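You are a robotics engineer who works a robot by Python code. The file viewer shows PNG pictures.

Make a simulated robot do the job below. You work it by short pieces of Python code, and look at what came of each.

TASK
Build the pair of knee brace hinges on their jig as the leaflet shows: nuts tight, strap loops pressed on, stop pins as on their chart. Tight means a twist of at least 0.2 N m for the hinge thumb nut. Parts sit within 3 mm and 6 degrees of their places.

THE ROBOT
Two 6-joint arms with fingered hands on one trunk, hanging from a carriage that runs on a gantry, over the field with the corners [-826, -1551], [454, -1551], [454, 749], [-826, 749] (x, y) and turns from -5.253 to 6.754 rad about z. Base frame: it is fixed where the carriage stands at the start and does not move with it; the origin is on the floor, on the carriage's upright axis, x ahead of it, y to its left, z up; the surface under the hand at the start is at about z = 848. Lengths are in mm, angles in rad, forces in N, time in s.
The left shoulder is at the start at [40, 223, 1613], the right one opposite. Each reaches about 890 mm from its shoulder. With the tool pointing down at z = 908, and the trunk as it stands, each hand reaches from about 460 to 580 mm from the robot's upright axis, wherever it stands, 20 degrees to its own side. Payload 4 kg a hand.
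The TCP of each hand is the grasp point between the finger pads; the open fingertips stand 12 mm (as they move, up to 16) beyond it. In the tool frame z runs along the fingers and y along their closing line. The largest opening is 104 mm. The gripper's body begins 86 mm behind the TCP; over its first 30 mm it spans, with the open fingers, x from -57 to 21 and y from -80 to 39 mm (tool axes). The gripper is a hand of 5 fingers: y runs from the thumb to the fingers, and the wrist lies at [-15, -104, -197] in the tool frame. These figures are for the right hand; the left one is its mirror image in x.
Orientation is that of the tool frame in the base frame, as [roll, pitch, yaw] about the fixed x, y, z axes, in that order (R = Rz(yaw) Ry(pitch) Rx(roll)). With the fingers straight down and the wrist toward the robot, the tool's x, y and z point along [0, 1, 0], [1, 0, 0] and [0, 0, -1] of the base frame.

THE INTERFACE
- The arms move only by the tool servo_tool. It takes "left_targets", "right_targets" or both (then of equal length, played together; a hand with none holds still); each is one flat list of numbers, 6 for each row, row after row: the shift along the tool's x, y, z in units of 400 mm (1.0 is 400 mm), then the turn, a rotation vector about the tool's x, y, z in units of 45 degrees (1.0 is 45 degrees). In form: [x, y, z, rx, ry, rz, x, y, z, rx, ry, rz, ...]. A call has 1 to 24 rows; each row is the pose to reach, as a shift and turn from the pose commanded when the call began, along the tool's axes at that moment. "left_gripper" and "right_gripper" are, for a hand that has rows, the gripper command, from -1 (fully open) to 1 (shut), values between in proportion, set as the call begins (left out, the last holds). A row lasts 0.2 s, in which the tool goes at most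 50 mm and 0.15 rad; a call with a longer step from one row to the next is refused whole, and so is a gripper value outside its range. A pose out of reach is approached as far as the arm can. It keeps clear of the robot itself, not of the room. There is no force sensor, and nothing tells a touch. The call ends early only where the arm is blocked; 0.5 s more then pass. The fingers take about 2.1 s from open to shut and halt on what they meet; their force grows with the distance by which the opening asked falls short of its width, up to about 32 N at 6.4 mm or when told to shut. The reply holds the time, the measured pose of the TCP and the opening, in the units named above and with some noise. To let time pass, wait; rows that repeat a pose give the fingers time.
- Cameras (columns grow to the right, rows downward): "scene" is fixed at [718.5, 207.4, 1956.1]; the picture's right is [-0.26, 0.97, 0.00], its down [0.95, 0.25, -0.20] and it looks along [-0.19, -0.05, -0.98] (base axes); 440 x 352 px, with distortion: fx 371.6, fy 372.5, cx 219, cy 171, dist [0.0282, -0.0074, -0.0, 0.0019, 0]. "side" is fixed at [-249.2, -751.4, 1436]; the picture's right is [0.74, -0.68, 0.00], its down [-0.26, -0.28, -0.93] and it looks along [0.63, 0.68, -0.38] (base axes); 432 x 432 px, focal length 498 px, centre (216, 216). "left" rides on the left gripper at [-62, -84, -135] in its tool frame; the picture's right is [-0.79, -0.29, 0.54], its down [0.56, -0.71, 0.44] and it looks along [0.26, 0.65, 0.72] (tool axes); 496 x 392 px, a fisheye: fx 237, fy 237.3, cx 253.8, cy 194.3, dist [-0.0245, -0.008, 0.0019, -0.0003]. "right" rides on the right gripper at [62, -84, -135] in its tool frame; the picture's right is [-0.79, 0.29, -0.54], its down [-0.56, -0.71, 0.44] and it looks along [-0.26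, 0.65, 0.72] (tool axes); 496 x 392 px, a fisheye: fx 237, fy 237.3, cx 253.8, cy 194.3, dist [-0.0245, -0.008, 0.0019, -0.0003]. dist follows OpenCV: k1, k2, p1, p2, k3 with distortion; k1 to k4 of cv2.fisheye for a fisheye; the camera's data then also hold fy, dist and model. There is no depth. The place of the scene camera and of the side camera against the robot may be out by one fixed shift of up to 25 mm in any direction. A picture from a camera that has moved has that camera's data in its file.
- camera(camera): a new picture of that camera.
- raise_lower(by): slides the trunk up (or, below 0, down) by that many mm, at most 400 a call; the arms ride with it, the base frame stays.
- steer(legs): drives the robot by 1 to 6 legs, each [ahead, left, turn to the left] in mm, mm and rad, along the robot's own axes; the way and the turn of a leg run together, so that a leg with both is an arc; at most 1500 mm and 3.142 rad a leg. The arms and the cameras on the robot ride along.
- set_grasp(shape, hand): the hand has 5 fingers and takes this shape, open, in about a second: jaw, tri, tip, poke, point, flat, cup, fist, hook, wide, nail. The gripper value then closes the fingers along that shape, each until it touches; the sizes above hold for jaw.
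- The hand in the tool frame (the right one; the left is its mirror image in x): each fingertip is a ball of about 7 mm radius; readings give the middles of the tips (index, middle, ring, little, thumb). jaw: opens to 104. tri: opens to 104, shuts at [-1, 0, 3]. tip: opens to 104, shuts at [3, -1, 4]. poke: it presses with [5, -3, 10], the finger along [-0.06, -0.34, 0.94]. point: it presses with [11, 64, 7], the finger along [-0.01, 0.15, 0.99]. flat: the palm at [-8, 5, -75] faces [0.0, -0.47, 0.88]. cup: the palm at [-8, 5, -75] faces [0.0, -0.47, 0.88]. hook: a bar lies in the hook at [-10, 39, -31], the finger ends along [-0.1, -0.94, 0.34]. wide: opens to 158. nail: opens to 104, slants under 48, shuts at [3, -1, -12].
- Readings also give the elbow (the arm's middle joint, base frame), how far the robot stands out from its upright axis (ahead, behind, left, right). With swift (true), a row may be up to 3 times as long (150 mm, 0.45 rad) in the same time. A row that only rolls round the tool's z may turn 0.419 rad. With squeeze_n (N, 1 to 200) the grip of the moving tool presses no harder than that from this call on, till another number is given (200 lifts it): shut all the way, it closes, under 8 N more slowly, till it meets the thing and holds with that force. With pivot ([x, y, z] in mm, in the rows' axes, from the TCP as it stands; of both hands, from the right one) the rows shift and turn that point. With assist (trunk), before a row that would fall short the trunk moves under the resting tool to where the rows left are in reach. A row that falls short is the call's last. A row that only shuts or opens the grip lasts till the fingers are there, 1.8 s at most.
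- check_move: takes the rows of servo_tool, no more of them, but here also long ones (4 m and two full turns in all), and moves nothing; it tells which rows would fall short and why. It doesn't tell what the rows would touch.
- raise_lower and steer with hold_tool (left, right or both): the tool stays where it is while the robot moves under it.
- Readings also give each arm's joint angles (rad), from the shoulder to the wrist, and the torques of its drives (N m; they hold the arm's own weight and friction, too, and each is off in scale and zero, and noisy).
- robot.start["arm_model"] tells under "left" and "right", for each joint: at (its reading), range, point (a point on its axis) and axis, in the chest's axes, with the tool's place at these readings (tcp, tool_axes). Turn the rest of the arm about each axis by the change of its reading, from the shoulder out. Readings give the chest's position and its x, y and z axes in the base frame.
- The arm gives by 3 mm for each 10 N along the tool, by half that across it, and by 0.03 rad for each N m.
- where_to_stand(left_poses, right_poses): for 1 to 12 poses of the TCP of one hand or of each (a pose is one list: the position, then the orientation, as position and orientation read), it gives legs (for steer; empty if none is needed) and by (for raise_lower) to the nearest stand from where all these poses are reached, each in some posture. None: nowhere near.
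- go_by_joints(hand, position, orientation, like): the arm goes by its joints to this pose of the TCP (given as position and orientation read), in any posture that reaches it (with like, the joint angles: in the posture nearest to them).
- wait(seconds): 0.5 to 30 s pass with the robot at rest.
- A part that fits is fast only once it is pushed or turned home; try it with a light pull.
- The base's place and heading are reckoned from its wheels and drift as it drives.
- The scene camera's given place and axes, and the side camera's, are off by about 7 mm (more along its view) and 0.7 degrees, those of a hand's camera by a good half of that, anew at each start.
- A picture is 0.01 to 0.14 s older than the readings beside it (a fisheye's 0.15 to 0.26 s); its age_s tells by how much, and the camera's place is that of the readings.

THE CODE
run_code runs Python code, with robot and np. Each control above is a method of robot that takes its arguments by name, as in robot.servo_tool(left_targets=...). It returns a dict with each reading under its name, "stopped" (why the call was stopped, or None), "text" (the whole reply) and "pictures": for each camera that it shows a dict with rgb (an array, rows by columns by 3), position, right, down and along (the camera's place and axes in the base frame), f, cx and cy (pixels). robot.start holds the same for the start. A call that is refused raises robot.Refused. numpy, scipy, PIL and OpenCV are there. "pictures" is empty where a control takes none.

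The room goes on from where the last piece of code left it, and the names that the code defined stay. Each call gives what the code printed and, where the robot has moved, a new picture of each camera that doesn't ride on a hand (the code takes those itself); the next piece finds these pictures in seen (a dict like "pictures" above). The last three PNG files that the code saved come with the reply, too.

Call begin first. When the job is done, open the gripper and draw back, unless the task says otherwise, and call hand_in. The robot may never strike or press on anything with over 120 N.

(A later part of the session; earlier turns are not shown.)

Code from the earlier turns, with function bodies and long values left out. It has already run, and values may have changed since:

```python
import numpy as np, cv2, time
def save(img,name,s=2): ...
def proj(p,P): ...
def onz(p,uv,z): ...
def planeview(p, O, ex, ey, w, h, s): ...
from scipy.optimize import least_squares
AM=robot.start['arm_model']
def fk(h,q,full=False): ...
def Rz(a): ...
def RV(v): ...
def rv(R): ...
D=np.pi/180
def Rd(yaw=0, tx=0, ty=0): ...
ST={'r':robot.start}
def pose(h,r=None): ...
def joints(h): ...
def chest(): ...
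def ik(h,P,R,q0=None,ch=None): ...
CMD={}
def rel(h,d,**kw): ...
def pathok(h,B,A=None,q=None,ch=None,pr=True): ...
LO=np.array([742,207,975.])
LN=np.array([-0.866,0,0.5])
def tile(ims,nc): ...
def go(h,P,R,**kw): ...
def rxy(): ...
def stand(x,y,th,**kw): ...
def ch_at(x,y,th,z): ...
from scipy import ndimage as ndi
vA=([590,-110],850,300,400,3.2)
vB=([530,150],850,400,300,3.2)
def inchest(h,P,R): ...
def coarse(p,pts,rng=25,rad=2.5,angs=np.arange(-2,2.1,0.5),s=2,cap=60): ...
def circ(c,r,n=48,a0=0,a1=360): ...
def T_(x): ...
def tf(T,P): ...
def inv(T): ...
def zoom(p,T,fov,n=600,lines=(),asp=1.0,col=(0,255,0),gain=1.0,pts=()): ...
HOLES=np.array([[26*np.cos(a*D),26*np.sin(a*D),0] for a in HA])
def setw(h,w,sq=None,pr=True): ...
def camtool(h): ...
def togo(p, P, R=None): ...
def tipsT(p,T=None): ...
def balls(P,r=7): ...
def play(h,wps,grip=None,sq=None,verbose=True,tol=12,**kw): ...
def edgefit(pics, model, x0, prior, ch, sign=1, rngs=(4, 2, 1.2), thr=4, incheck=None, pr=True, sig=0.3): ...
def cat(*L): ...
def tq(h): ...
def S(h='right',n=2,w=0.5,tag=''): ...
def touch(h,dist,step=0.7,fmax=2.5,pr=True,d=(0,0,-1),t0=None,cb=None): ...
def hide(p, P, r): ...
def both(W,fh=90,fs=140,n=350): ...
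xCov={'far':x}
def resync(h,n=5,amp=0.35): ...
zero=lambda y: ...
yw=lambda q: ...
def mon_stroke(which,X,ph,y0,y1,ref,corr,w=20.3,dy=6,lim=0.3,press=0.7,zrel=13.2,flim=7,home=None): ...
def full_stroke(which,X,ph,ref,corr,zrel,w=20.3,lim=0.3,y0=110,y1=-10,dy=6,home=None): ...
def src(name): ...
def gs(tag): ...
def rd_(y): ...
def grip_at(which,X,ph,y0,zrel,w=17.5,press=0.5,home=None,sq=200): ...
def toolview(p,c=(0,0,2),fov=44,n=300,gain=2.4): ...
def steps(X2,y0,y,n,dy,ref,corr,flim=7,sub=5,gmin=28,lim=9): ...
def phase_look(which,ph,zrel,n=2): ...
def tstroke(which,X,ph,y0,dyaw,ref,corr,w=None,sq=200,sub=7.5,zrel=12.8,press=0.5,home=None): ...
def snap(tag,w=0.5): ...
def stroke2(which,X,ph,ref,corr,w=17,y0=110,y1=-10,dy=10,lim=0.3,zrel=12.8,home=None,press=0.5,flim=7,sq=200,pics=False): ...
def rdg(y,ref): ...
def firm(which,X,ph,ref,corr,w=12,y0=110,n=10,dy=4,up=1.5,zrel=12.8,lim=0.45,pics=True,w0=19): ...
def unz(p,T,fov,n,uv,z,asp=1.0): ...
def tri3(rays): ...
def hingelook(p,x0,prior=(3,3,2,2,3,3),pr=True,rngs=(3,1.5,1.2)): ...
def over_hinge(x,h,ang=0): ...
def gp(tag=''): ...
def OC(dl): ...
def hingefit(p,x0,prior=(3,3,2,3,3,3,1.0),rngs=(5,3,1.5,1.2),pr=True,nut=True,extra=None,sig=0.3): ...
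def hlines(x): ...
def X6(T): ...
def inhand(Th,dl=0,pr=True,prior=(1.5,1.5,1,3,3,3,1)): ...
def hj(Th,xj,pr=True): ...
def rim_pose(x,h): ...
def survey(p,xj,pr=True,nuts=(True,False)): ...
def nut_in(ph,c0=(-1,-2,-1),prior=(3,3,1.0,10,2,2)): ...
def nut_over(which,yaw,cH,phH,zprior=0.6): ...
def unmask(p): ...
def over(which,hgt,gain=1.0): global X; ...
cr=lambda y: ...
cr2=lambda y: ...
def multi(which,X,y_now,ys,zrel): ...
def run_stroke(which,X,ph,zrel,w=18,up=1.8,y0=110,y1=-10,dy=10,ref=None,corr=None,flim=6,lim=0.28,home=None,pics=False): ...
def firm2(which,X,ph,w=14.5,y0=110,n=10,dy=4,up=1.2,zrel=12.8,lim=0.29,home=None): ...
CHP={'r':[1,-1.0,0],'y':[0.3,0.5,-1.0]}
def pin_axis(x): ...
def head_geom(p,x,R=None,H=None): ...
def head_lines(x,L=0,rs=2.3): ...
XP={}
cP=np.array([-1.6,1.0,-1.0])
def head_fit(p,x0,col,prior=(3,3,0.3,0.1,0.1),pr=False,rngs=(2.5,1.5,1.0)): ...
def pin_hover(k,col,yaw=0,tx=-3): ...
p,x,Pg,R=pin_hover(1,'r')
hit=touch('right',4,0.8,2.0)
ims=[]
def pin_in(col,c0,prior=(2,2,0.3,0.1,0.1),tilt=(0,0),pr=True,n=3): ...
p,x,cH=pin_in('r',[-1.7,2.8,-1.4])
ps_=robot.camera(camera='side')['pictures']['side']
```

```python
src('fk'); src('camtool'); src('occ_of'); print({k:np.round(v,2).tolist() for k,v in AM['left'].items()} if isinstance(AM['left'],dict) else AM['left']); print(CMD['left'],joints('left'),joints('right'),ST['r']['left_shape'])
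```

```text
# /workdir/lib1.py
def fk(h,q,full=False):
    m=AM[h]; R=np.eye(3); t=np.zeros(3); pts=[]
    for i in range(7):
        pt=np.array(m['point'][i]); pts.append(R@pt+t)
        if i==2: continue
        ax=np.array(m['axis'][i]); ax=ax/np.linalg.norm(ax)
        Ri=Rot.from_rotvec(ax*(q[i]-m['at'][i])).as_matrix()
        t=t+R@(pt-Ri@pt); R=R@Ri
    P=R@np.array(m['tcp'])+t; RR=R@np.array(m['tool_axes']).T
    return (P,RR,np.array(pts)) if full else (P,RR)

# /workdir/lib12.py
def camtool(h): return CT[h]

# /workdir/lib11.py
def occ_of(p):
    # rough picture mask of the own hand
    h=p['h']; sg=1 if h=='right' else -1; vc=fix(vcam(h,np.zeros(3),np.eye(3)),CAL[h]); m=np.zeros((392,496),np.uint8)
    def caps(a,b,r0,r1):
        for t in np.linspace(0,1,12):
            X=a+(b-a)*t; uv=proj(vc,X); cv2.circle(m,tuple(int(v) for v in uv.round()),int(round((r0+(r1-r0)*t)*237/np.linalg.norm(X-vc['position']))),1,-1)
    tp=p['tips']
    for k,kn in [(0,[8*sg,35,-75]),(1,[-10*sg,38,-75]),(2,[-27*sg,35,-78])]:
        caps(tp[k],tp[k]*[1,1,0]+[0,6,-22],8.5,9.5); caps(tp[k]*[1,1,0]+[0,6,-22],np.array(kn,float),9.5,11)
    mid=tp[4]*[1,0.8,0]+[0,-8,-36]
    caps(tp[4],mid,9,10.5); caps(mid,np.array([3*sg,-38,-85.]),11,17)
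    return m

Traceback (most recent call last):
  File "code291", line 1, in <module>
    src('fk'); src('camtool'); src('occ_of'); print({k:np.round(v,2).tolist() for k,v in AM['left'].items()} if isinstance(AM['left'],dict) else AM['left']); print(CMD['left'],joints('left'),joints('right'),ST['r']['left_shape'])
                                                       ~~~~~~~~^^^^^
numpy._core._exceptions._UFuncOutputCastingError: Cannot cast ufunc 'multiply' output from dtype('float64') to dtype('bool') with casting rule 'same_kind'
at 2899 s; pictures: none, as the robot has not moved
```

```python
HS=np.array([[2,0,-4,24],[-10,12,-38,38],[-18,0,-72,48],[-18,-20,-110,58],[62,-84,-135,30],[25,-70,-135,35],[-15,-65,-150,55],[-15,-104,-197,62]],float)
def hsph(h,P,R):
    S_=HS.copy(); S_[:,0]*=(1 if h=='right' else -1); return np.c_[tf((P,R),S_[:,:3]),S_[:,3]]
def armsph(h,q,ch):
    _,_,pts=fk(h,q,True); W=ch[0]+pts@ch[1].T; a,b,c=W[1],W[3],W[5]
    return np.array([[*(b+(c-b)*t),58] for t in (0,0.25,0.5,0.75,1)]+[[*(a+(b-a)*t),65] for t in (0.3,0.65)])
def sdist(A,B): return (np.linalg.norm(A[:,None,:3]-B[None,:,:3],axis=2)-A[:,None,3]-B[None,:,3]).min()
def envdist(A):
    d=(A[:,2]-A[:,3]-886)[A[:,0]+A[:,3]>385].min(initial=999)
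    m=(A[:,1]-A[:,3]<420)&(A[:,1]+A[:,3]>0); d=min(d,((A[:,:3]-LO)@LN-A[:,3])[m].min(initial=999))
    m=A[:,1]+A[:,3]>690; return min(d,(A[:,2]-A[:,3]-895)[m].min(initial=999))
tL,RcL=camtool('left')
def left_for(Xt,az,el,d,a,b,roll):
    v=-np.array([np.cos(el*D)*np.cos(az*D),np.cos(el*D)*np.sin(az*D),np.sin(el*D)]); C=Xt-v*d
    tc=np.array([np.sin(a*D)*np.cos(b*D),np.sin(a*D)*np.sin(b*D),np.cos(a*D)])@RcL
    ax=np.cross(tc,v); R=RV(v*roll*D)@RV(ax/np.linalg.norm(ax)*np.arccos(np.clip(tc@v,-1,1))); return C-R@tL,R
qL0=joints('left'); qR0=joints('right'); print(qL0,qR0)
def search(Xt,yaw,stands,azr=(70,130),n=4000,seed=0,dr=(140,200),elr=(15,32)):
    rg=np.random.default_rng(seed); Rr=Rd(yaw,-3); Pr=Xt+[0,0,32]; Ar=np.r_[hsph('right',Pr,Rr),hsph('right',Pr-[0,0,16],Rr),hsph('right',Pr+[0,0,25],Rr)]; cand=[]
    for k in range(n):
        pr=[rg.uniform(*azr),rg.uniform(*elr),rg.uniform(*dr),rg.uniform(15,50),rg.uniform(-110,60),rg.uniform(-180,180)]
        P,R=left_for(Xt,*pr); A=hsph('left',P,R); c=min(sdist(A,Ar),envdist(A)+12)
        if c>18: cand.append((pr,P,R,A,c))
    cand.sort(key=lambda c:c[0][2]); out=[]
    for st in stands:
        ch=ch_at(st[0],st[1],st[2]*D,1423); qr,e,mr=ik('right',Pr,Rr,qR0,ch)
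        if e>1 or mr<0.12: continue
        Br=np.r_[Ar,armsph('right',qr,ch)]
        for pr,P,R,A,c in cand[:70]:
            ql,e,ml=ik('left',P,R,qL0,ch)
            if e>1 or ml<0.1: continue
            Bl=np.r_[A,armsph('left',ql,ch)]; c2=min(sdist(Bl,Br),envdist(Bl)+12)
            if c2>15: out.append((pr[2]-min(c2,35)*0.5-min(ml,0.4)*30-min(mr,0.4)*30,st,np.round(pr),round(c2),round(mr,2),round(ml,2),ql,P,R))
    out.sort(key=lambda o:o[0]); print(len(cand),len(out))
    for o in out[:5]: print(o[1:6],o[6].round(2),o[7].round(0))
    return out
import time; t_=time.time()
hNR=np.array([491.5,181.5,872.5])
stands=[(hNR[0]-(np.cos(th*D)*a-np.sin(th*D)*b),hNR[1]-(np.sin(th*D)*a+np.cos(th*D)*b),th) for th in (0,20) for a,b in ((480,-150),(480,-250),(560,-200),(560,-100))]
stands=[tuple(round(v) for v in s_) for s_ in stands]
oNR=search(hNR,25,stands); print(time.time()-t_)
```

```text
[-0.91  0.6   0.    2.36 -0.37 -0.54  0.9 ] [-0.03  0.26  0.    1.67 -0.15 -1.06  0.65]
63 0
9.575834512710571
at 2899 s; pictures: none, as the robot has not moved
```

```python
print(np.round(AM['left']['range'],2).tolist())
def search2(Xt,yaw,st,azr=(60,200),n=6000,seed=0,dmax=230,elr=(12,35)):
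    # sample the left arm's joints instead
    rg=np.random.default_rng(seed); Rr=Rd(yaw,-3); Pr=Xt+[0,0,32]; Ar=np.r_[hsph('right',Pr,Rr),hsph('right',Pr-[0,0,16],Rr),hsph('right',Pr+[0,0,25],Rr)]
    ch=ch_at(st[0],st[1],st[2]*D,st[3] if len(st)>3 else 1423); qr,e,mr=ik('right',Pr,Rr,qR0,ch)
    if e>1 or mr<0.1: print(st,'right fails',round(e),round(mr,2)); return []
    Br=np.r_[Ar,armsph('right',qr,ch)]; rng_=np.array(AM['left']['range']); idx=[0,1,3,4,5,6]; out=[]
    def ev(z):
        q=np.zeros(7); q[idx]=z; p_,r_=fk('left',q); P=ch[0]+ch[1]@p_; R=ch[1]@r_; C=P+R@tL; v=Xt+[0,0,6]-C; d=np.linalg.norm(v); v/=d; tc=RcL@R.T@v
        a=np.degrees(np.arccos(tc[2])); b=np.degrees(np.arctan2(tc[1],tc[0])); el=-np.degrees(np.arcsin(v[2])); az=np.degrees(np.arctan2(-v[1],-v[0]))%360
        Bl=np.r_[hsph('left',P,R),armsph('left',q,ch)]; c=min(sdist(Bl,Br),envdist(Bl)+12); u=a*np.cos(b*D); w=a*np.sin(b*D)
        cost=d+8*max(0,22-c)+4*max(0,el-elr[1])+4*max(0,elr[0]-el)+3*max(0,azr[0]-az)+3*max(0,az-azr[1])+4*max(0,a-50)+4*max(0,abs(w)-40)+4*max(0,14-u)*(w>-8)
        return cost,(round(d),round(az),round(el),round(u),round(w),round(c)),q,P,R
    from scipy.optimize import minimize
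    lo,hi=rng_[idx,0]+0.15,rng_[idx,1]-0.15
    Z=[qL0[idx]+rg.normal(size=6)*[.5,.4,.5,1,.8,1.2] for k in range(300)]; Z=sorted([np.clip(z,lo,hi) for z in Z],key=lambda z:ev(z)[0])[:4]
    for z in Z:
        s=minimize(lambda z:ev(z)[0],z,method='Nelder-Mead',bounds=list(zip(lo,hi)),options=dict(maxfev=700)); out.append(ev(s.x))
    out.sort(key=lambda o:o[0]); o=out[0]; print(st,'mr %.2f'%mr,'cost %.0f'%o[0],o[1],o[2].round(2),o[3].round(0)); return out
t_=time.time(); RES={}
for st in stands: RES[st]=search2(hNR,25,st,azr=(70,125))
print(time.time()-t_)
```

```text
[[-1.15, 2.97], [-0.15, 2.57], [0.0, 0.0], [0.42, 2.51], [-2.86, 2.86], [-2.01, 2.01], [-3.0, 3.0]]
(12, 332, 0) right fails 18 0.0
(12, 432, 0) mr 0.25 cost 397 (397, 99, 28, 34, -36, 22) [ 0.25  0.02  0.    1.4  -2.68  1.27  2.51] [520. 519. 916.]
(-68, 382, 0) right fails 0 0.1
(-68, 282, 0) right fails 46 0.0
(-11, 158, 20) right fails 50 0.0
(-45, 252, 20) mr 0.12 cost 369 (369, 106, 12, 38, -32, 45) [ 0.3   0.    0.    1.16  1.95 -1.85  2.58] [ 383.  403. 1071.]
(-103, 178, 20) right fails 1 0.0
(-69, 84, 20) right fails 79 0.0
9.9028902053833
at 2899 s; pictures: none, as the robot has not moved
```

```python
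from scipy.optimize import minimize
ch0=ch_at(0,0,0,1423); idx=[0,1,3,4,5,6]; rL=np.array(AM['left']['range']); rR=np.array(AM['right']['range'])
def ev2(z,pr=False):
    ql=np.zeros(7); ql[idx]=z[:6]; qr=np.zeros(7); qr[idx]=z[6:]
    Pl,Rl=fk('left',ql); Pr,Rr=fk('right',qr); Pl=Pl+ch0[0]; Pr=Pr+ch0[0]; Xt=Pr+Rr@[-1.5,2,18]; C=Pl+Rl@tL; v=Xt-C; d=np.linalg.norm(v); v/=d; tc=RcL@Rl.T@v
    a=np.degrees(np.arccos(tc[2])); b=np.degrees(np.arctan2(tc[1],tc[0])); u=a*np.cos(b*D); w=a*np.sin(b*D); va=np.degrees(np.arccos(-v@Rr[:,2]))
    Bl=np.r_[hsph('left',Pl,Rl),armsph('left',ql,ch0)]; Br=np.r_[hsph('right',Pr,Rr),armsph('right',qr,ch0)]; c=sdist(Bl,Br); zmin=min((Bl[:,2]-Bl[:,3]).min(),(Br[:,2]-Br[:,3]).min())
    cost=d+8*max(0,40-c)+4*max(0,a-42)+4*max(0,abs(w)-32)+4*max(0,20-u)+2*max(0,abs(va-58)-10)+max(0,960-zmin)+max(0,380-Pr[0])+max(0,Pr[0]-520)+6*np.abs(z[:6]-qL0[idx]).sum()+6*np.abs(z[6:]-qR0[idx]).sum()
    return cost,dict(d=round(d),u=round(u),w=round(w),va=round(va),c=round(c),zmin=round(zmin)),(ql,Pl,Rl),(qr,Pr,Rr)
lo=np.r_[rL[idx,0],rR[idx,0]]+0.2; hi=np.r_[rL[idx,1],rR[idx,1]]-0.2; rg=np.random.default_rng(1); z0=np.r_[qL0[idx],qR0[idx]]
Z=sorted([np.clip(z0+rg.normal(size=12)*([.5,.4,.5,1,.8,1.2]*2),lo,hi) for k in range(3000)],key=lambda z:ev2(z)[0])[:6]; out=[]
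for z in Z:
    for rep_ in range(3): z=minimize(lambda z:ev2(z)[0],z,method='Nelder-Mead',bounds=list(zip(lo,hi)),options=dict(maxfev=1200,adaptive=True)).x
    o=ev2(z); out.append(o); print(round(o[0]),o[1],o[2][0].round(2),o[2][1].round(0),o[3][0].round(2),o[3][1].round(0),o[3][2][:,2].round(2))
out.sort(key=lambda o:o[0]); SHOW=out[0]
```

```text
150 {'d': 79, 'u': 38, 'w': -18, 'va': 48, 'c': 40, 'zmin': 1025} [ 0.09  0.05  0.    2.19 -2.45  0.94  2.8 ] [ 504.   57. 1231.] [ 0.09  0.05  0.    2.3   1.76 -1.32 -0.94] [ 380.    1. 1269.] [ 0.14  0.92 -0.36]
300 {'d': 248, 'u': 38, 'w': -17, 'va': 48, 'c': 155, 'zmin': 1021} [-0.95  0.05  0.    2.31 -2.5  -0.19  2.75] [ 298.  174. 1097.] [-0.03  0.05  0.    1.91  1.81 -1.33 -0.35] [ 380.   -6. 1132.] [-0.35  0.93 -0.15]
209 {'d': 155, 'u': 22, 'w': -1, 'va': 48, 'c': 40, 'zmin': 1039} [ 0.25  0.05  0.    2.28  1.46 -1.81  1.09] [ 368.   26. 1248.] [ 0.32  0.05  0.    2.3   1.64 -1.47  0.13] [ 380.   -8. 1326.] [-0.37  0.83 -0.41]
185 {'d': 118, 'u': 39, 'w': -14, 'va': 48, 'c': 54, 'zmin': 1021} [-0.01  0.05  0.    2.21 -2.43  1.    2.8 ] [ 472.   50. 1190.] [ 0.36  0.05  0.    2.09  1.66 -1.81  0.05] [ 380.  -28. 1235.] [-0.55  0.61 -0.57]
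308 {'d': 254, 'u': 36, 'w': -21, 'va': 48, 'c': 159, 'zmin': 1013} [-0.95  0.05  0.    2.31 -2.55 -0.11  2.79] [ 294.  161. 1080.] [ 0.11  0.05  0.    1.78  1.64 -1.81  1.55] [ 380.  -21. 1119.] [-0.39  0.76  0.52]
301 {'d': 248, 'u': 38, 'w': -17, 'va': 48, 'c': 156, 'zmin': 1021} [-0.95  0.05  0.    2.31 -2.51 -0.18  2.8 ] [ 298.  171. 1096.] [-0.    0.05  0.    1.98  1.72 -1.38 -0.32] [ 380.   -7. 1140.] [-0.35  0.9  -0.26]
at 2899 s; pictures: none, as the robot has not moved
```

```python
_,_,(ql,Pl,Rl),(qr,Pr,Rr)=SHOW
Xt=Pr+Rr@[-1.5,2,18]; C=Pl+Rl@tL; v=(Xt-C)/np.linalg.norm(Xt-C); Pl2=Pl-v*15
dz=np.array([10,0,-1423-40.]); SL=(Pl2+dz,Rl); SR=(Pr+dz,Rr)
qlf=np.array([0.09,0.05,0,2.19,0.69,-0.94,-0.34])
PLw,RLw=inchest('left',*SL); PRw,RRw=inchest('right',*SR); print(PLw,PRw, 'view dir in right tool',Rr.T@(-v))
okL,qL=pathok('left',(PLw,RLw)); Bl=np.r_[hsph('left',PLw,RLw),armsph('left',qL,chest())]
def rolled(a): 
    R=RRw@Rz(a*D); return PRw+RRw@[-1.5,2,0]-R@[-1.5,2,0],R
Pw0=(np.array([690,-115,1000.]),CMD['right'][1]); ok,q1=pathok('right',Pw0)
for a in range(-180,181,30):
    P,R=rolled(a); q,e,m=ik('right',P,R,qr+[0,0,0,0,0,0,a*D*0.9]); Br=np.r_[hsph('right',P,R),armsph('right',q,chest())]; d_=R.T@(PLw+RLw@tL-P-R@[-1.5,2,18])
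    ok,q2=pathok('right',(P,R),A=Pw0,q=q1,pr=False)
    print(a,'e %.0f m %.2f'%(e,m),q.round(2),'clear %.0f'%sdist(Bl,Br),'cam az in tool %.0f'%np.degrees(np.arctan2(d_[1],d_[0])),ok)
```

```text
[ 523.28  318.63 1193.26] [ 457.66  200.68 1229.24] view dir in right tool [0.59 0.46 0.66]
path left err 42.8 margin 0.00 jump 0.42 [ 0.01 -0.15  0.    2.33  0.67 -1.09 -0.46]
path right err 0.0 margin 0.42 jump 0.14 [-0.14  0.28  0.    2.07 -0.12 -1.35  0.65]
-180 e 184 m 0.00 [ 0.57  0.44  0.    2.51  1.78 -2.01 -3.  ] clear 57 cam az in tool -142 False
-150 e 120 m 0.00 [ 0.32  0.34  0.    2.51  1.63 -2.01 -3.  ] clear 58 cam az in tool -172 False
-120 e 98 m 0.00 [ 0.34  0.25  0.    2.37  1.79 -2.01 -2.55] clear 58 cam az in tool 158 False
-90 e 54 m 0.00 [ 0.37  0.09  0.    2.18  1.85 -2.01 -2.13] clear 58 cam az in tool 128 False
-60 e 0 m 0.06 [ 0.37 -0.01  0.    2.04  1.85 -1.95 -1.78] clear 57 cam az in tool 98 True
-30 e 0 m 0.20 [ 0.23  0.05  0.    2.07  1.89 -1.64 -1.46] clear 56 cam az in tool 68 True
0 e 0 m 0.20 [ 0.07  0.05  0.    2.19  1.8  -1.34 -1.08] clear 55 cam az in tool 38 True
30 e 0 m 0.07 [-0.09 -0.08  0.    2.36  1.47 -1.2  -0.57] clear 54 cam az in tool 8 False
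60 e 28 m 0.00 [-0.17 -0.15  0.    2.48  1.14 -1.19 -0.02] clear 53 cam az in tool -22 False
90 e 66 m 0.00 [-0.11 -0.15  0.    2.51  0.88 -1.35  0.57] clear 53 cam az in tool -52 False
120 e 92 m 0.00 [ 0.05 -0.15  0.    2.51  0.7  -1.71  1.16] clear 54 cam az in tool -82 False
150 e 103 m 0.00 [ 0.15 -0.15  0.    2.51  0.68 -2.01  1.69] clear 55 cam az in tool -112 False
180 e 126 m 0.00 [ 0.19  0.16  0.    2.51  1.16 -2.01  2.47] clear 57 cam az in tool -142 False
at 2899 s; pictures: none, as the robot has not moved
```

```python
def wfk(h,q):
    p_,r_=fk(h,q); return inchest(h,p_,r_)
def jplay(h,qs,step=30,rstep=0.11):
    q0=joints(h); P0,R0_=wfk(h,q0); dP=CMD[h][0]-P0; dR=rv(CMD[h][1]@R0_.T); path=[q0]+[np.array(q,float) for q in qs]; Q=[]
    for a,b in zip(path[:-1],path[1:]): Q+=[a+(b-a)*t for t in np.linspace(0,1,201)[1:]]
    w=[]; last=CMD[h]; prev=None
    for i,q in enumerate(Q):
        f=max(0,1-i/150); P,R=wfk(h,q); cur=(P+f*dP,RV(f*dR)@R)
        if np.linalg.norm(cur[0]-last[0])>step or np.linalg.norm(rv(cur[1]@last[1].T))>rstep: w.append(cur); last=cur
    w.append(cur); zs=min(x[0][2] for x in w); print('rows',len(w),'min z',round(zs))
    for i in range(0,len(w),8): play(h,w[i:i+8],verbose=False)
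    print(h,joints(h),pose(h)[0])
qSL=np.array([0.09,0.05,0,2.19,0.69,-0.94,-0.34]); print(ik('left',*inchest('left',Pl-[0,0,1423],Rl),qSL))
qSL=ik('left',*inchest('left',Pl-[0,0,1423],Rl),qSL)[0]
go('right',np.array([690,-115,1000.]),CMD['right'][1],step=20,verbose=False); qUp=joints('right')
jplay('left',[qSL])
PRw,RRw=inchest('right',Pr-[0,0,1423],Rr); vW=chest()[1]@v; PRw=PRw+vW*12
qa=ik('right',*rolled(0),qr); print(qa,ik('right',*rolled(22),qa[0]),ik('right',*rolled(-52),qa[0]))
Bl=np.r_[hsph('left',*CMD['left']),armsph('left',joints('left'),chest())]
print([round(sdist(Bl,np.r_[hsph('right',*wfk('right',q)),armsph('right',q,chest())])) for q in [qUp+(qa[0]-qUp)*t for t in np.linspace(0,1,11)]])
print([round(envdist(np.r_[hsph('right',*wfk('right',q)),armsph('right',q,chest())])) for q in [qUp+(qa[0]-qUp)*t for t in np.linspace(0,1,11)]])
```

```text
(array([ 0.09, -0.15,  0.  ,  2.38,  0.65, -1.2 , -0.37]), 56.26648547211011, 2.7755575615628914e-17)
rows 13 min z 1031
left [ 0.1  -0.14  0.    2.38  0.66 -1.19 -0.36] [ 510.9  349.9 1228.3]
(array([ 0.11,  0.11,  0.  ,  2.27,  1.81, -1.28, -0.96]), 3.5661716677100066e-13, 0.23950184126632035) (array([-0.01,  0.02,  0.  ,  2.4 ,  1.56, -1.18, -0.58]), 3.4622460076656024e-13, 0.11247229609385068) (array([ 0.39,  0.07,  0.  ,  2.09,  1.94, -1.81, -1.6 ]), 2.8861460722671386e-13, 0.20036428802466943)
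[330, 328, 326, 320, 304, 253, 204, 160, 129, 115, 109]
[96, 92, 46, 66, 92, 121, 141, 141, 141, 142, 143]
at 2904 s; pictures: scene, side
```

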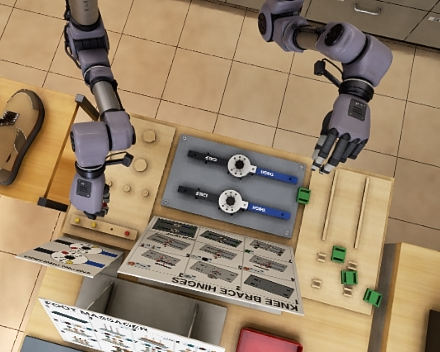

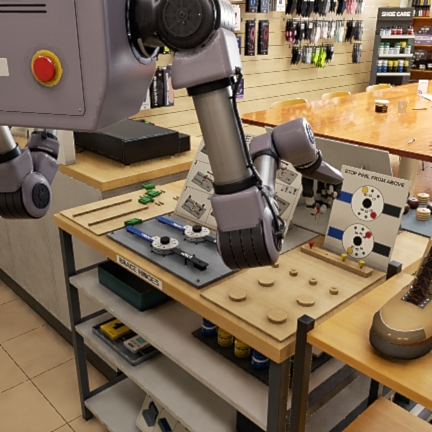

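```python
qL0=joints('left'); qR0=qa[0]; lo=np.r_[rL[idx,0]+0.1,rR[idx,0]+0.22]; hi=np.r_[rL[idx,1]-0.1,rR[idx,1]-0.22]; out=[]
for k in range(4):
    z=np.clip(np.r_[qL0[idx],qR0[idx]]+rg.normal(size=12)*0.15*(k>0),lo,hi)
    for rep_ in range(4): z=minimize(lambda z:ev2(z)[0],z,method='Nelder-Mead',bounds=list(zip(lo,hi)),options=dict(maxfev=1200,adaptive=True)).x
    o=ev2(z); out.append(o); C=o[2][1]+o[2][2]@tL; d_=o[3][2].T@(C-o[3][1]-o[3][2]@[-1.5,2,18])
    print(round(o[0]),o[1],o[2][0].round(2),o[2][1].round(0),o[3][0].round(2),o[3][1].round(0),'az %.0f'%np.degrees(np.arctan2(d_[1],d_[0])))
out.sort(key=lambda o:o[0]); SHOW=out[0]
_,_,(ql,Pl,Rl),(qr,Pr,Rr)=SHOW; PRw,RRw=inchest('right',Pr-[0,0,1423],Rr); PLw,RLw=inchest('left',Pl-[0,0,1423],Rl); Bl=np.r_[hsph('left',PLw,RLw),armsph('left',ql,chest())]
for a in range(-75,61,15):
    P,R=rolled(a); q,e,m=ik('right',P,R,qr+[0,0,0,0,0,0,a*D*0.9]); Br=np.r_[hsph('right',P,R),armsph('right',q,chest())]; d_=R.T@(PLw+RLw@tL-P-R@[-1.5,2,18])
    print(a,'e %.0f m %.2f'%(e,m),q.round(2),'clear %.0f'%sdist(Bl,Br),'cam az in tool %.0f'%np.degrees(np.arctan2(d_[1],d_[0])))
```

```text
104 {'d': 79, 'u': 38, 'w': 18, 'va': 48, 'c': 40, 'zmin': 1027} [ 0.14 -0.05  0.    2.27  2.01 -0.96 -1.64] [ 430.    6. 1387.] [ 0.11  0.07  0.    2.29  1.87 -1.39 -1.74] [ 382.    3. 1277.] az 40
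108 {'d': 78, 'u': 35, 'w': 24, 'va': 48, 'c': 40, 'zmin': 1028} [ 0.13 -0.05  0.    2.22  2.13 -1.15 -1.84] [ 397.   -8. 1369.] [ 0.17  0.08  0.    2.26  1.84 -1.63 -2.16] [ 380.   -1. 1254.] az 61
106 {'d': 80, 'u': 37, 'w': 19, 'va': 48, 'c': 41, 'zmin': 1030} [ 0.15 -0.05  0.    2.18  2.09 -0.88 -1.53] [ 453.   12. 1382.] [ 0.15  0.08  0.    2.29  1.85 -1.43 -1.76] [ 388.    1. 1279.] az 43
111 {'d': 80, 'u': 41, 'w': 7, 'va': 48, 'c': 40, 'zmin': 1021} [ 0.01 -0.    0.    2.27  2.15 -1.03 -2.21] [ 408.   13. 1353.] [-0.02  0.07  0.    2.18  1.99 -1.32 -1.86] [ 380.    1. 1231.] az 20
-75 e 29 m 0.00 [ 0.33  0.    0.    2.47  1.54 -2.01 -2.45] clear 43 cam az in tool 115
-60 e 3 m 0.00 [ 0.33 -0.08  0.    2.41  1.56 -2.01 -2.26] clear 42 cam az in tool 100
-45 e 0 m 0.14 [ 0.29 -0.01  0.    2.36  1.67 -1.84 -2.12] clear 42 cam az in tool 85
-30 e 0 m 0.19 [ 0.24  0.04  0.    2.32  1.76 -1.68 -1.99] clear 41 cam az in tool 70
-15 e 0 m 0.21 [ 0.18  0.07  0.    2.3   1.83 -1.53 -1.87] clear 41 cam az in tool 55
0 e 0 m 0.22 [ 0.11  0.07  0.    2.29  1.87 -1.39 -1.74] clear 40 cam az in tool 40
15 e 0 m 0.20 [ 0.03  0.05  0.    2.3   1.89 -1.26 -1.59] clear 39 cam az in tool 25
30 e 0 m 0.16 [-0.05  0.01  0.    2.33  1.86 -1.15 -1.43] clear 39 cam az in tool 10
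45 e 0 m 0.08 [-0.14 -0.07  0.    2.38  1.78 -1.06 -1.23] clear 39 cam az in tool -5
60 e 6 m 0.00 [-0.22 -0.15  0.    2.43  1.67 -0.99 -1.  ] clear 38 cam az in tool -20
at 2904 s; pictures: none, as the robot has not moved
```

```python
qSL=ql.copy(); SRrel=(Pr-[0,0,1423],Rr); qSR=qr.copy()
jplay('left',[qSL])
def show_q(a):
    P0,R0_=inchest('right',*SRrel); R=R0_@Rz(a*D); return ik('right',P0+R0_@[-1.5,2,0]-R@[-1.5,2,0],R,qSR+[0,0,0,0,0,0,a*D*0.5])[0]
qA,qB=show_q(30),show_q(-45); qPre=qA+[-0.1,0.25,0,-0.1,-0.2,0,0]
Bl=np.r_[hsph('left',*CMD['left']),armsph('left',joints('left'),chest())]
def clear_path(h,qs,B=None):
    path=[joints(h)]+list(qs); c=[]; e=[]
    for a,b in zip(path[:-1],path[1:]):
        for t in np.linspace(0,1,11):
            q=a+(b-a)*t; A=np.r_[hsph(h,*wfk(h,q)),armsph(h,q,chest())]; c.append(sdist(B,A) if B is not None else 999); e.append(envdist(A))
    return round(min(c)),round(min(e))
c_=clear_path('right',[qPre,qA,qB],Bl); print(c_)
assert c_[0]>30 and c_[1]>25
jplay('right',[qPre,qA]); gp()
def both():
    pr_=S('right',2); pl=S('left',4,0); return pr_,pl
vA=both(); jplay('right',[qSR]); vM=both(); jplay('right',[qB]); vB=both(); gp()
save(tile([zoom(pl,tf(pr_['T'],[-1.5,2.5,14]),60,500,gain=1.4) for pr_,pl in (vA,vM,vB)],3),'a.png',1); save(vA[1]['rgb'],'b.png',2)
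```

```text
rows 12 min z 1236
left [ 0.14 -0.04  0.    2.28  2.01 -0.95 -1.63] [ 487.7  226.2 1387.6]
(30, 58)
Traceback (most recent call last):
  File "code298", line 14, in <module>
    assert c_[0]>30 and c_[1]>25
           ^^^^^^^^^^^^^^^^^^^^^
AssertionError
at 2907 s; pictures: scene, side
```

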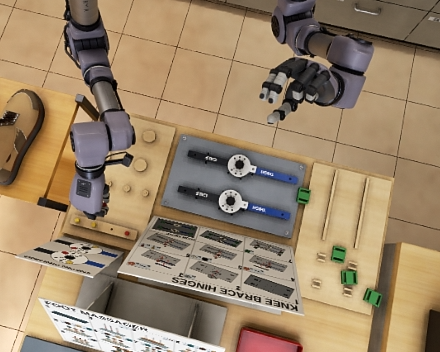

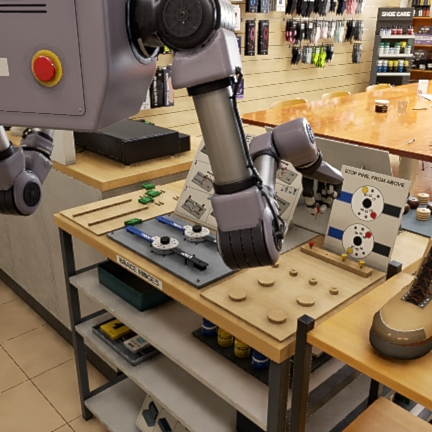

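```python
c_=clear_path('right',[qPre,qA,qSR,qB],Bl); print(c_)
assert c_[0]>=28 and c_[1]>25
jplay('right',[qPre,qA]); gp()
def both():
    pr_=S('right',2); pl=S('left',4,0); return pr_,pl
vA=both(); jplay('right',[qSR]); vM=both(); jplay('right',[qB]); vB=both(); gp()
save(tile([zoom(pl,tf(pr_['T'],[-1.5,2.5,14]),60,500,gain=1.4) for pr_,pl in (vA,vM,vB)],3),'a.png',1); save(vA[1]['rgb'],'b.png',2)
```

```text
(37, 58)
rows 26 min z 981
right [-0.05 -0.02  0.    2.33  1.83 -1.17 -1.41] [ 449.   201.4 1275.5]
 gap 20.4 w 5.3 [4.8, 10.2, 4.2, -9.9, 10.0, 4.2, 0.1, -10.3, 2.6] F [  8.4 -19.4  -6.4]
rows 5 min z 1277
right [ 0.11  0.05  0.    2.29  1.85 -1.41 -1.73] [ 448.8  201.8 1275.4]
rows 8 min z 1278
right [ 0.29 -0.04  0.    2.35  1.65 -1.86 -2.12] [ 451.3  202.8 1276.4]
 gap 20.4 w 5.3 [4.8, 10.2, 4.2, -9.9, 10.0, 4.2, 0.1, -10.3, 2.6] F [ 14.7 -26.2   5.2]
at 2920 s; pictures: scene, side, a.png, b.png
```

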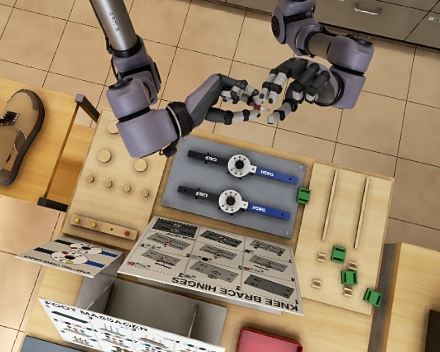

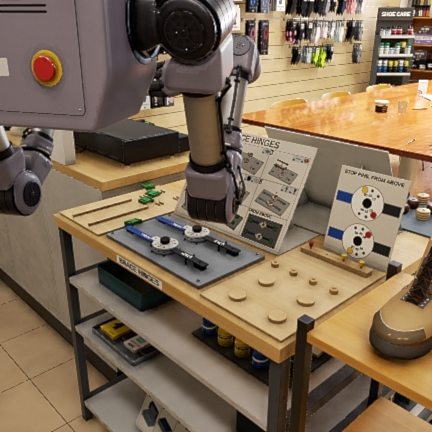

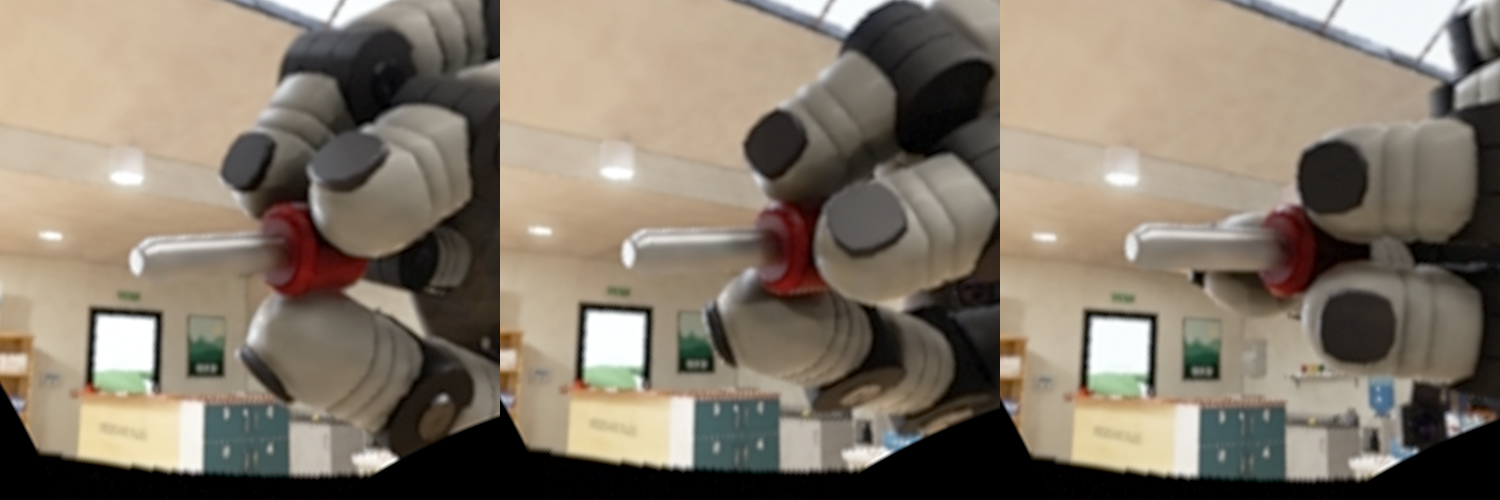

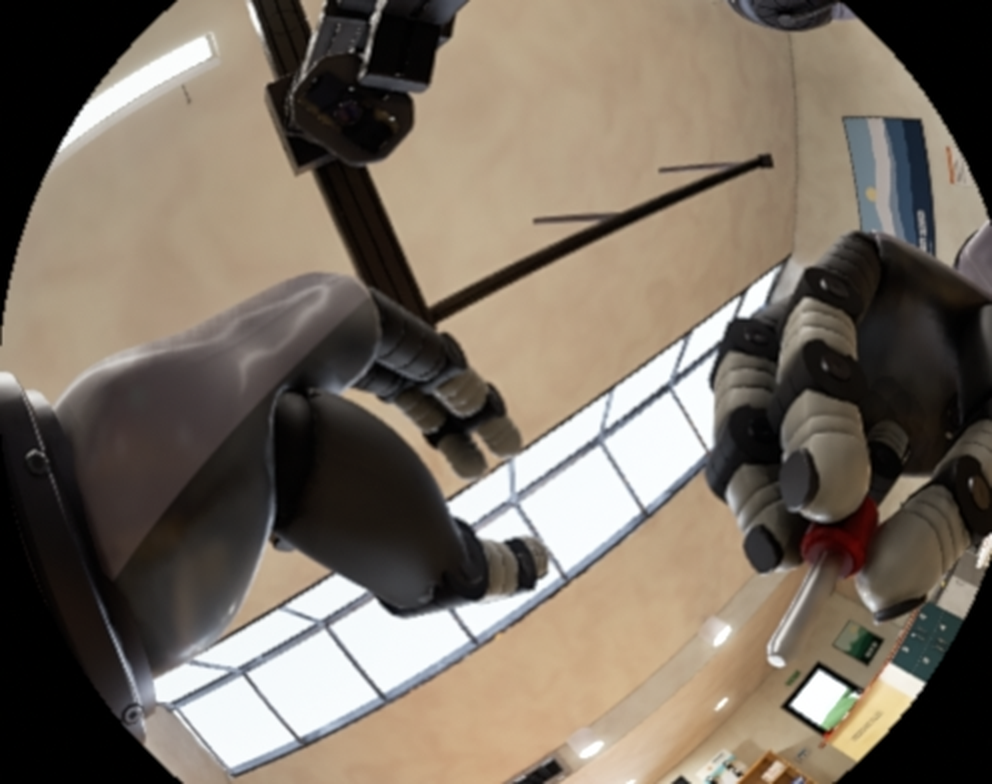

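```python
def toolcam(pr_,pl):
    Ti=inv(pr_['T']); q=dict(pl); q['position']=tf(Ti,pl['position']); 
    for k in ('right','down','along'): q[k]=Ti[1]@pl[k]
    q.pop('occ',None); return q
def axview(q,c,w=24,h=44,s=14):
    # view with the tool's z pointing down in the picture
    c=np.array(c,float); d=c-q['position']; d/=np.linalg.norm(d); ey=np.array([0,0,1.])-d*d[2]; ey/=np.linalg.norm(ey); ex=np.cross(ey,d)
    im=planeview(q,c,ex,ey,w,h,s); im=(255*(im/255.)**(1/1.3)).astype(np.uint8); H,W=im.shape[:2]
    def pj(P):
        Q=np.asarray(P,float)-q['position']; k=((c-q['position'])@d)/(Q@d); return np.stack([(Q@ex)*k*s+(W-1)/2,(Q@ey)*k*s+(H-1)/2],-1)
    return im,pj
def pin_model_lines(B,ax,L,rs=2.0):
    R=RV(np.cross([0,0,1.],ax)); T=(np.array(B,float),R)
    return [tf(T,circ([0,0,0],5.5,32)),tf(T,circ([0,0,L-0.7],rs,20))]
def pin_sil(q,B,ax,L,rs):
    v=B+ax*L/2-q['position']; v=v-ax*(v@ax); v/=np.linalg.norm(v); w=np.cross(ax,v); t=np.linspace(7,L-2,8)
    sides=cat(*[(B+np.outer(t,ax)+s*rs*w,np.tile(s*w,(len(t),1)),np.tile(ax,(len(t),1))) for s in (1,-1)])
    a=np.linspace(-50,50,5)*D; N=np.outer(np.cos(a),v)+np.outer(np.sin(a),w); Tn=np.outer(-np.sin(a),v)+np.outer(np.cos(a),w); tip=(B+ax*(L-0.3)+(rs-0.2)*N,N,Tn)
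    a=np.array([-100,-88,-76,-64,-52,52,64,76,88,100])*D; N=np.outer(np.cos(a),v)+np.outer(np.sin(a),w); Tn=np.outer(-np.sin(a),v)+np.outer(np.cos(a),w); rim=(B+5.5*N-0.3*ax,N,Tn)
    return sides,tip,rim
VS=[toolcam(*v_) for v_ in (vA,vM,vB)]
ims=[axview(q,[-1.5,2,17])[0] for q in VS]
for im in ims:
    for k in range(0,im.shape[0],50): cv2.line(im,(0,k),(6,k),(255,0,255),1)
save(tile(ims,3),'a.png',1.4); print([q['position'].round(1) for q in VS])
for pr_,pl in (vA,vM,vB):
    x,ob=head_fit(unmask(pr_),np.r_[tf(pr_['T'],cH),0,0],'r',prior=(2,2,2,.01,.01)); print(ob[2].sum())
save(tile([toolview(pr_,c=(-1.5,2.5,3),fov=36,n=400,gain=1.5) for pr_,pl in (vA,vM,vB)]+[toolview(p,c=(-1.5,2.5,3),fov=36,n=400,gain=1.5)],4),'b.png',1)
```

```text
[array([55.8, 16.9, 61.2]), array([40.1, 43.7, 62. ]), array([-0.5, 61.7, 62.2])]
6
5
5
at 2920 s; pictures: a.png, b.png
```

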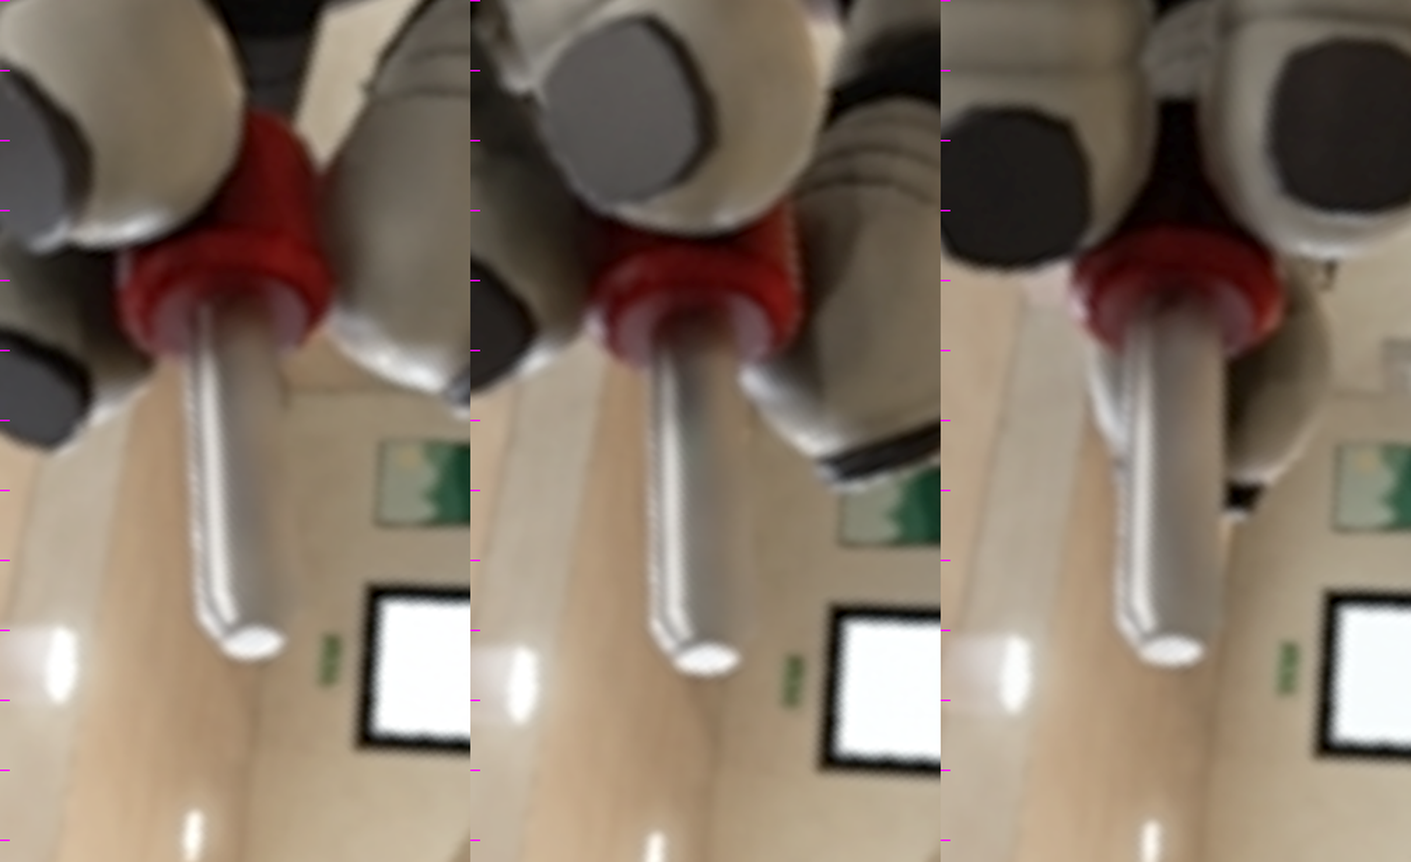

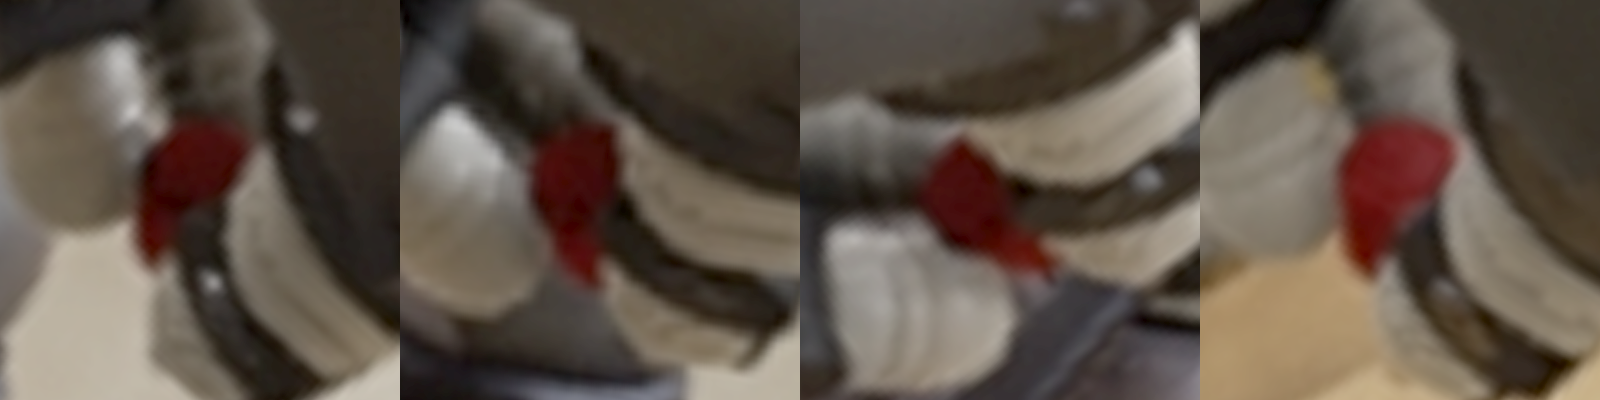

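```python
def solve_pin(VS,tips,heads,c=(-1.5,2,17),sc=1.4,W=336):
    pjs=[axview(q,c)[1] for q in VS]; cv=lambda u,k:(np.array(u,float)+0.5)/sc-0.5-[k*W,0]
    def f(z):
        B=z[:3]; Tp=z[3:6]; r=[]
        for k,pj in enumerate(pjs):
            a=pj(B)-cv(heads[k],k); b=pj(Tp)-cv(tips[k],k); r+=[(b-a)/14/0.15,a/14/0.7]
        return np.concatenate(r+[(B-[-1.5,2.5,9])/2])
    s=least_squares(f,[-1.5,2,9,-1.5,2,29]); B,Tp=s.x[:3],s.x[3:]; ax=(Tp-B)/np.linalg.norm(Tp-B)
    print('B',B,'tip',Tp,'L %.2f'%np.linalg.norm(Tp-B),'axis',ax.round(3),'res',(s.fun[:-3].reshape(-1,4)*[.15,.15,.7,.7]).round(2).tolist()); return B,Tp,ax
B_,Tp_,ax_=solve_pin(VS,[(252,642),(707,659),(1171,650)],[(225,298),(697,310),(1178,295)])
print(np.degrees(np.arcsin(ax_[:2])))
```

```text
B [-1.64  2.67  8.46] tip [-2.02  1.26 29.21] L 20.80 axis [-0.02 -0.07  1.  ] res [[-0.1, 0.09, -0.15, 0.35], [0.19, 0.03, -0.12, -0.42], [-0.06, -0.12, -0.27, 0.13]]
[-1.05 -3.88]
at 2920 s; pictures: none, as the robot has not moved
```

```python
PINH=dict(ax=ax_,top=np.array([-1.55,3.1,-1.2]),L=30.5,col='r')
def pin_pose(Xtip,yaw):
    R=Rd(yaw); a=R@PINH['ax']; w=np.cross(a,[0,0,-1.]); R=RV(w/np.linalg.norm(w)*np.arcsin(np.linalg.norm(w)))@R
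    return np.asarray(Xtip,float)-R@(PINH['top']+PINH['L']*PINH['ax']),R
def leave_show(yaw):
    P,R=inchest('right',[450,-400,-440],Rd(yaw-30,-3)); q,e,m=ik('right',P,R,np.array([0.1,0.4,0,1.8,0,-1.2,0.5])); print(q,e,m)
    Bl=np.r_[hsph('left',*CMD['left']),armsph('left',joints('left'),chest())]; path=[qSR,qA,qPre,q]; c_=clear_path('right',path,Bl); print(c_); assert c_[0]>=28 and c_[1]>20
    jplay('right',path)
leave_show(25)
a=rxy(); stand(-97,a[1],a[2]); a=rxy(); stand(-97,303,a[2]); print(rxy(),pose('right')[0])
def hole_of(x,k): return tf(T_(x),HOLES[k])
def pin_look(which,k,pr=True,n=3,zprior=0.6,others=()):
    p=S('right',n); x0=np.r_[xCov[which][:2],872.5,xCov[which][3],0,0]
    def ex(q):
        hide(q,tf(p['T'],[PINH['top']+t*PINH['ax'] for t in (2,8,16,24,29)]),8)
        for j in others: hide(q,tf(T_(x0),[HOLES[j]+[0,0,3],HOLES[j]+[0,0,8]]),8.5)
    x=hingefit(p,x0,prior=(4,4,zprior,2,.5,.5,1),extra=ex,pr=False,rngs=(3,1.5,1.2))
    a=p['T'][1]@(-PINH['ax']); xh,ob=head_fit(unmask(p),np.r_[tf(p['T'],PINH['top']),-np.degrees(a[1]),np.degrees(a[0])],PINH['col'],prior=(1,1,0.1,.05,.05),rngs=(1.5,1.2,1.0))
    c=tf(inv(p['T']),xh[:3]); e=tf(p['T'],PINH['top']+PINH['L']*PINH['ax'])-hole_of(x,k)
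    if pr: print('tip-hole',e,'head in tool',c,'n',ob[2].sum(),'cover',x[:6])
    return p,x,e,xh
H0=hole_of(xCov['near'],5); go('right',*pin_pose(H0+[0,0,25],25),step=15,verbose=False); resync('right')
p=S('right',2); Xn,b=coarse(p,tf(T_(xCov['near']),HOLES[:3]),rng=10,angs=[0]); print(b); xCov['near'][:2]+=b[1:3]
p,x,e,xh=pin_look('near',5)
save(zoom(p,x[:3]+[10,-10,15],130,800,lines=hlines(x)[:8]+head_lines(xh,20.8),gain=1.3),'a.png',1)
```

```text
[-0.17  0.52  0.    2.    0.31 -1.11  0.33] 4.0592856196718067e-13 0.513552572064317
(35, 51)
rows 34 min z 976
right [-0.16  0.51  0.    2.    0.3  -1.12  0.32] [ 714.1 -112.7  983.3]
drive None [-97.1, 0.4, 0.532] [-99.5, 1.5, 1421.9]
drive None [-94.6, 301.3, 0.528] [-93.3, 302.8, 1423.0]
[-93.3  302.8    0.53] [496.9 183.7 983.9]
resync [ 0.65 -1.59  0.65] [-0.2  -0.02 -0.1 ]
(np.float32(180.0), np.float64(-2.0), np.float64(0.5), 0)
tip-hole [ 0.14 -1.11 25.79] head in tool [-1.52  2.74 -1.23] n 14 cover [472.74 200.14 872.54  89.79  -0.14  -0.11]
at 2940 s; pictures: scene, side, a.png
```

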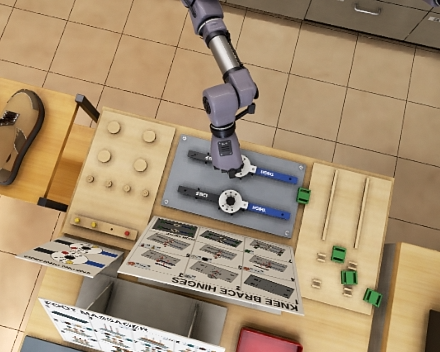

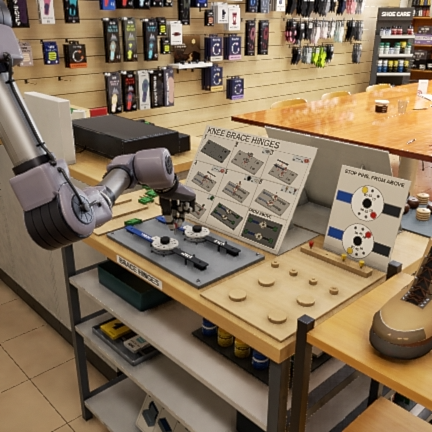

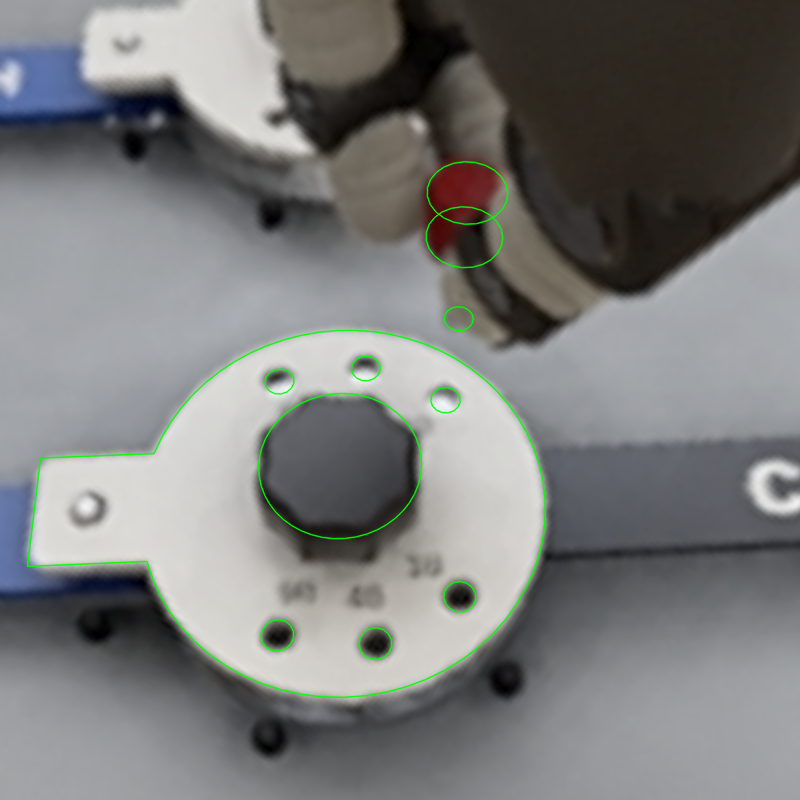

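```python
PINH['top']=np.array([-1.52,2.85,-1.2])
def pin_align(which,k,e,hs=(8,3.5,3),others=()):
    for i,hgt in enumerate(hs):
        d=-(e-[0,0,hgt])*([1,1,1] if i<2 else [0.6,0.6,1]); rel('right',d,step=5,verbose=False); p,x,e,xh=pin_look(which,k,others=others)
    return p,x,e,xh
p,x,e,xh=pin_align('near',5,e)
rel('right',[-0.6*e[0],-0.6*e[1],0],verbose=False); t0=tq('right')
hit=touch('right',e[2]+7,0.6,2.0); gp(); p,x,e,xh=pin_look('near',5)
ps_=robot.camera(camera='side')['pictures']['side']
save(tile([zoom(p,x[:3]+[10,-10,10],100,600,lines=hlines(x)[:8]+head_lines(xh,20.8),gain=1.3),zoom(ps_,x[:3]+[10,-10,10],130,600)],2),'a.png',1)
```

```text
tip-hole [0.74 0.52 7.97] head in tool [-1.82  2.83 -1.21] n 15 cover [473.23 200.68 873.08  89.75  -0.04   0.13]
tip-hole [-0.35 -0.95  2.85] head in tool [-1.76  2.92 -1.2 ] n 15 cover [473.07 199.97 871.2   89.8   -0.01  -0.11]
tip-hole [-0.53  0.22  3.07] head in tool [-1.55  2.65 -1.21] n 15 cover [474.24 200.73 872.27  89.73  -0.06   0.03]
touch 904.6:0.7 904.0:0.6 903.4:1.8 902.8:0.2 902.2:-0.2 901.6:-1.2 901.0:-0.2 900.4:-0.3 899.8:1.9 899.2:0.5 898.6:-0.4 898.0:0.9 897.4:-0.5 896.8:-0.1 896.2:-0.8 895.6:0.3 895.0:1.0 F [-0.76  0.01  1.  ] read [488.9 180.8 893.6] 
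 gap 20.1 w 7.8 [6.0, 9.4, 3.4, -9.8, 10.3, 4.2, -0.3, -10.2, 2.7] F [-1.4 -0.4  1.9]
tip-hole [ 0.4  -0.61 -7.89] head in tool [-1.71  2.5  -1.23] n 14 cover [473.29 200.17 872.23  89.7   -0.08   0.1 ]
at 2953 s; pictures: scene, side, a.png
```

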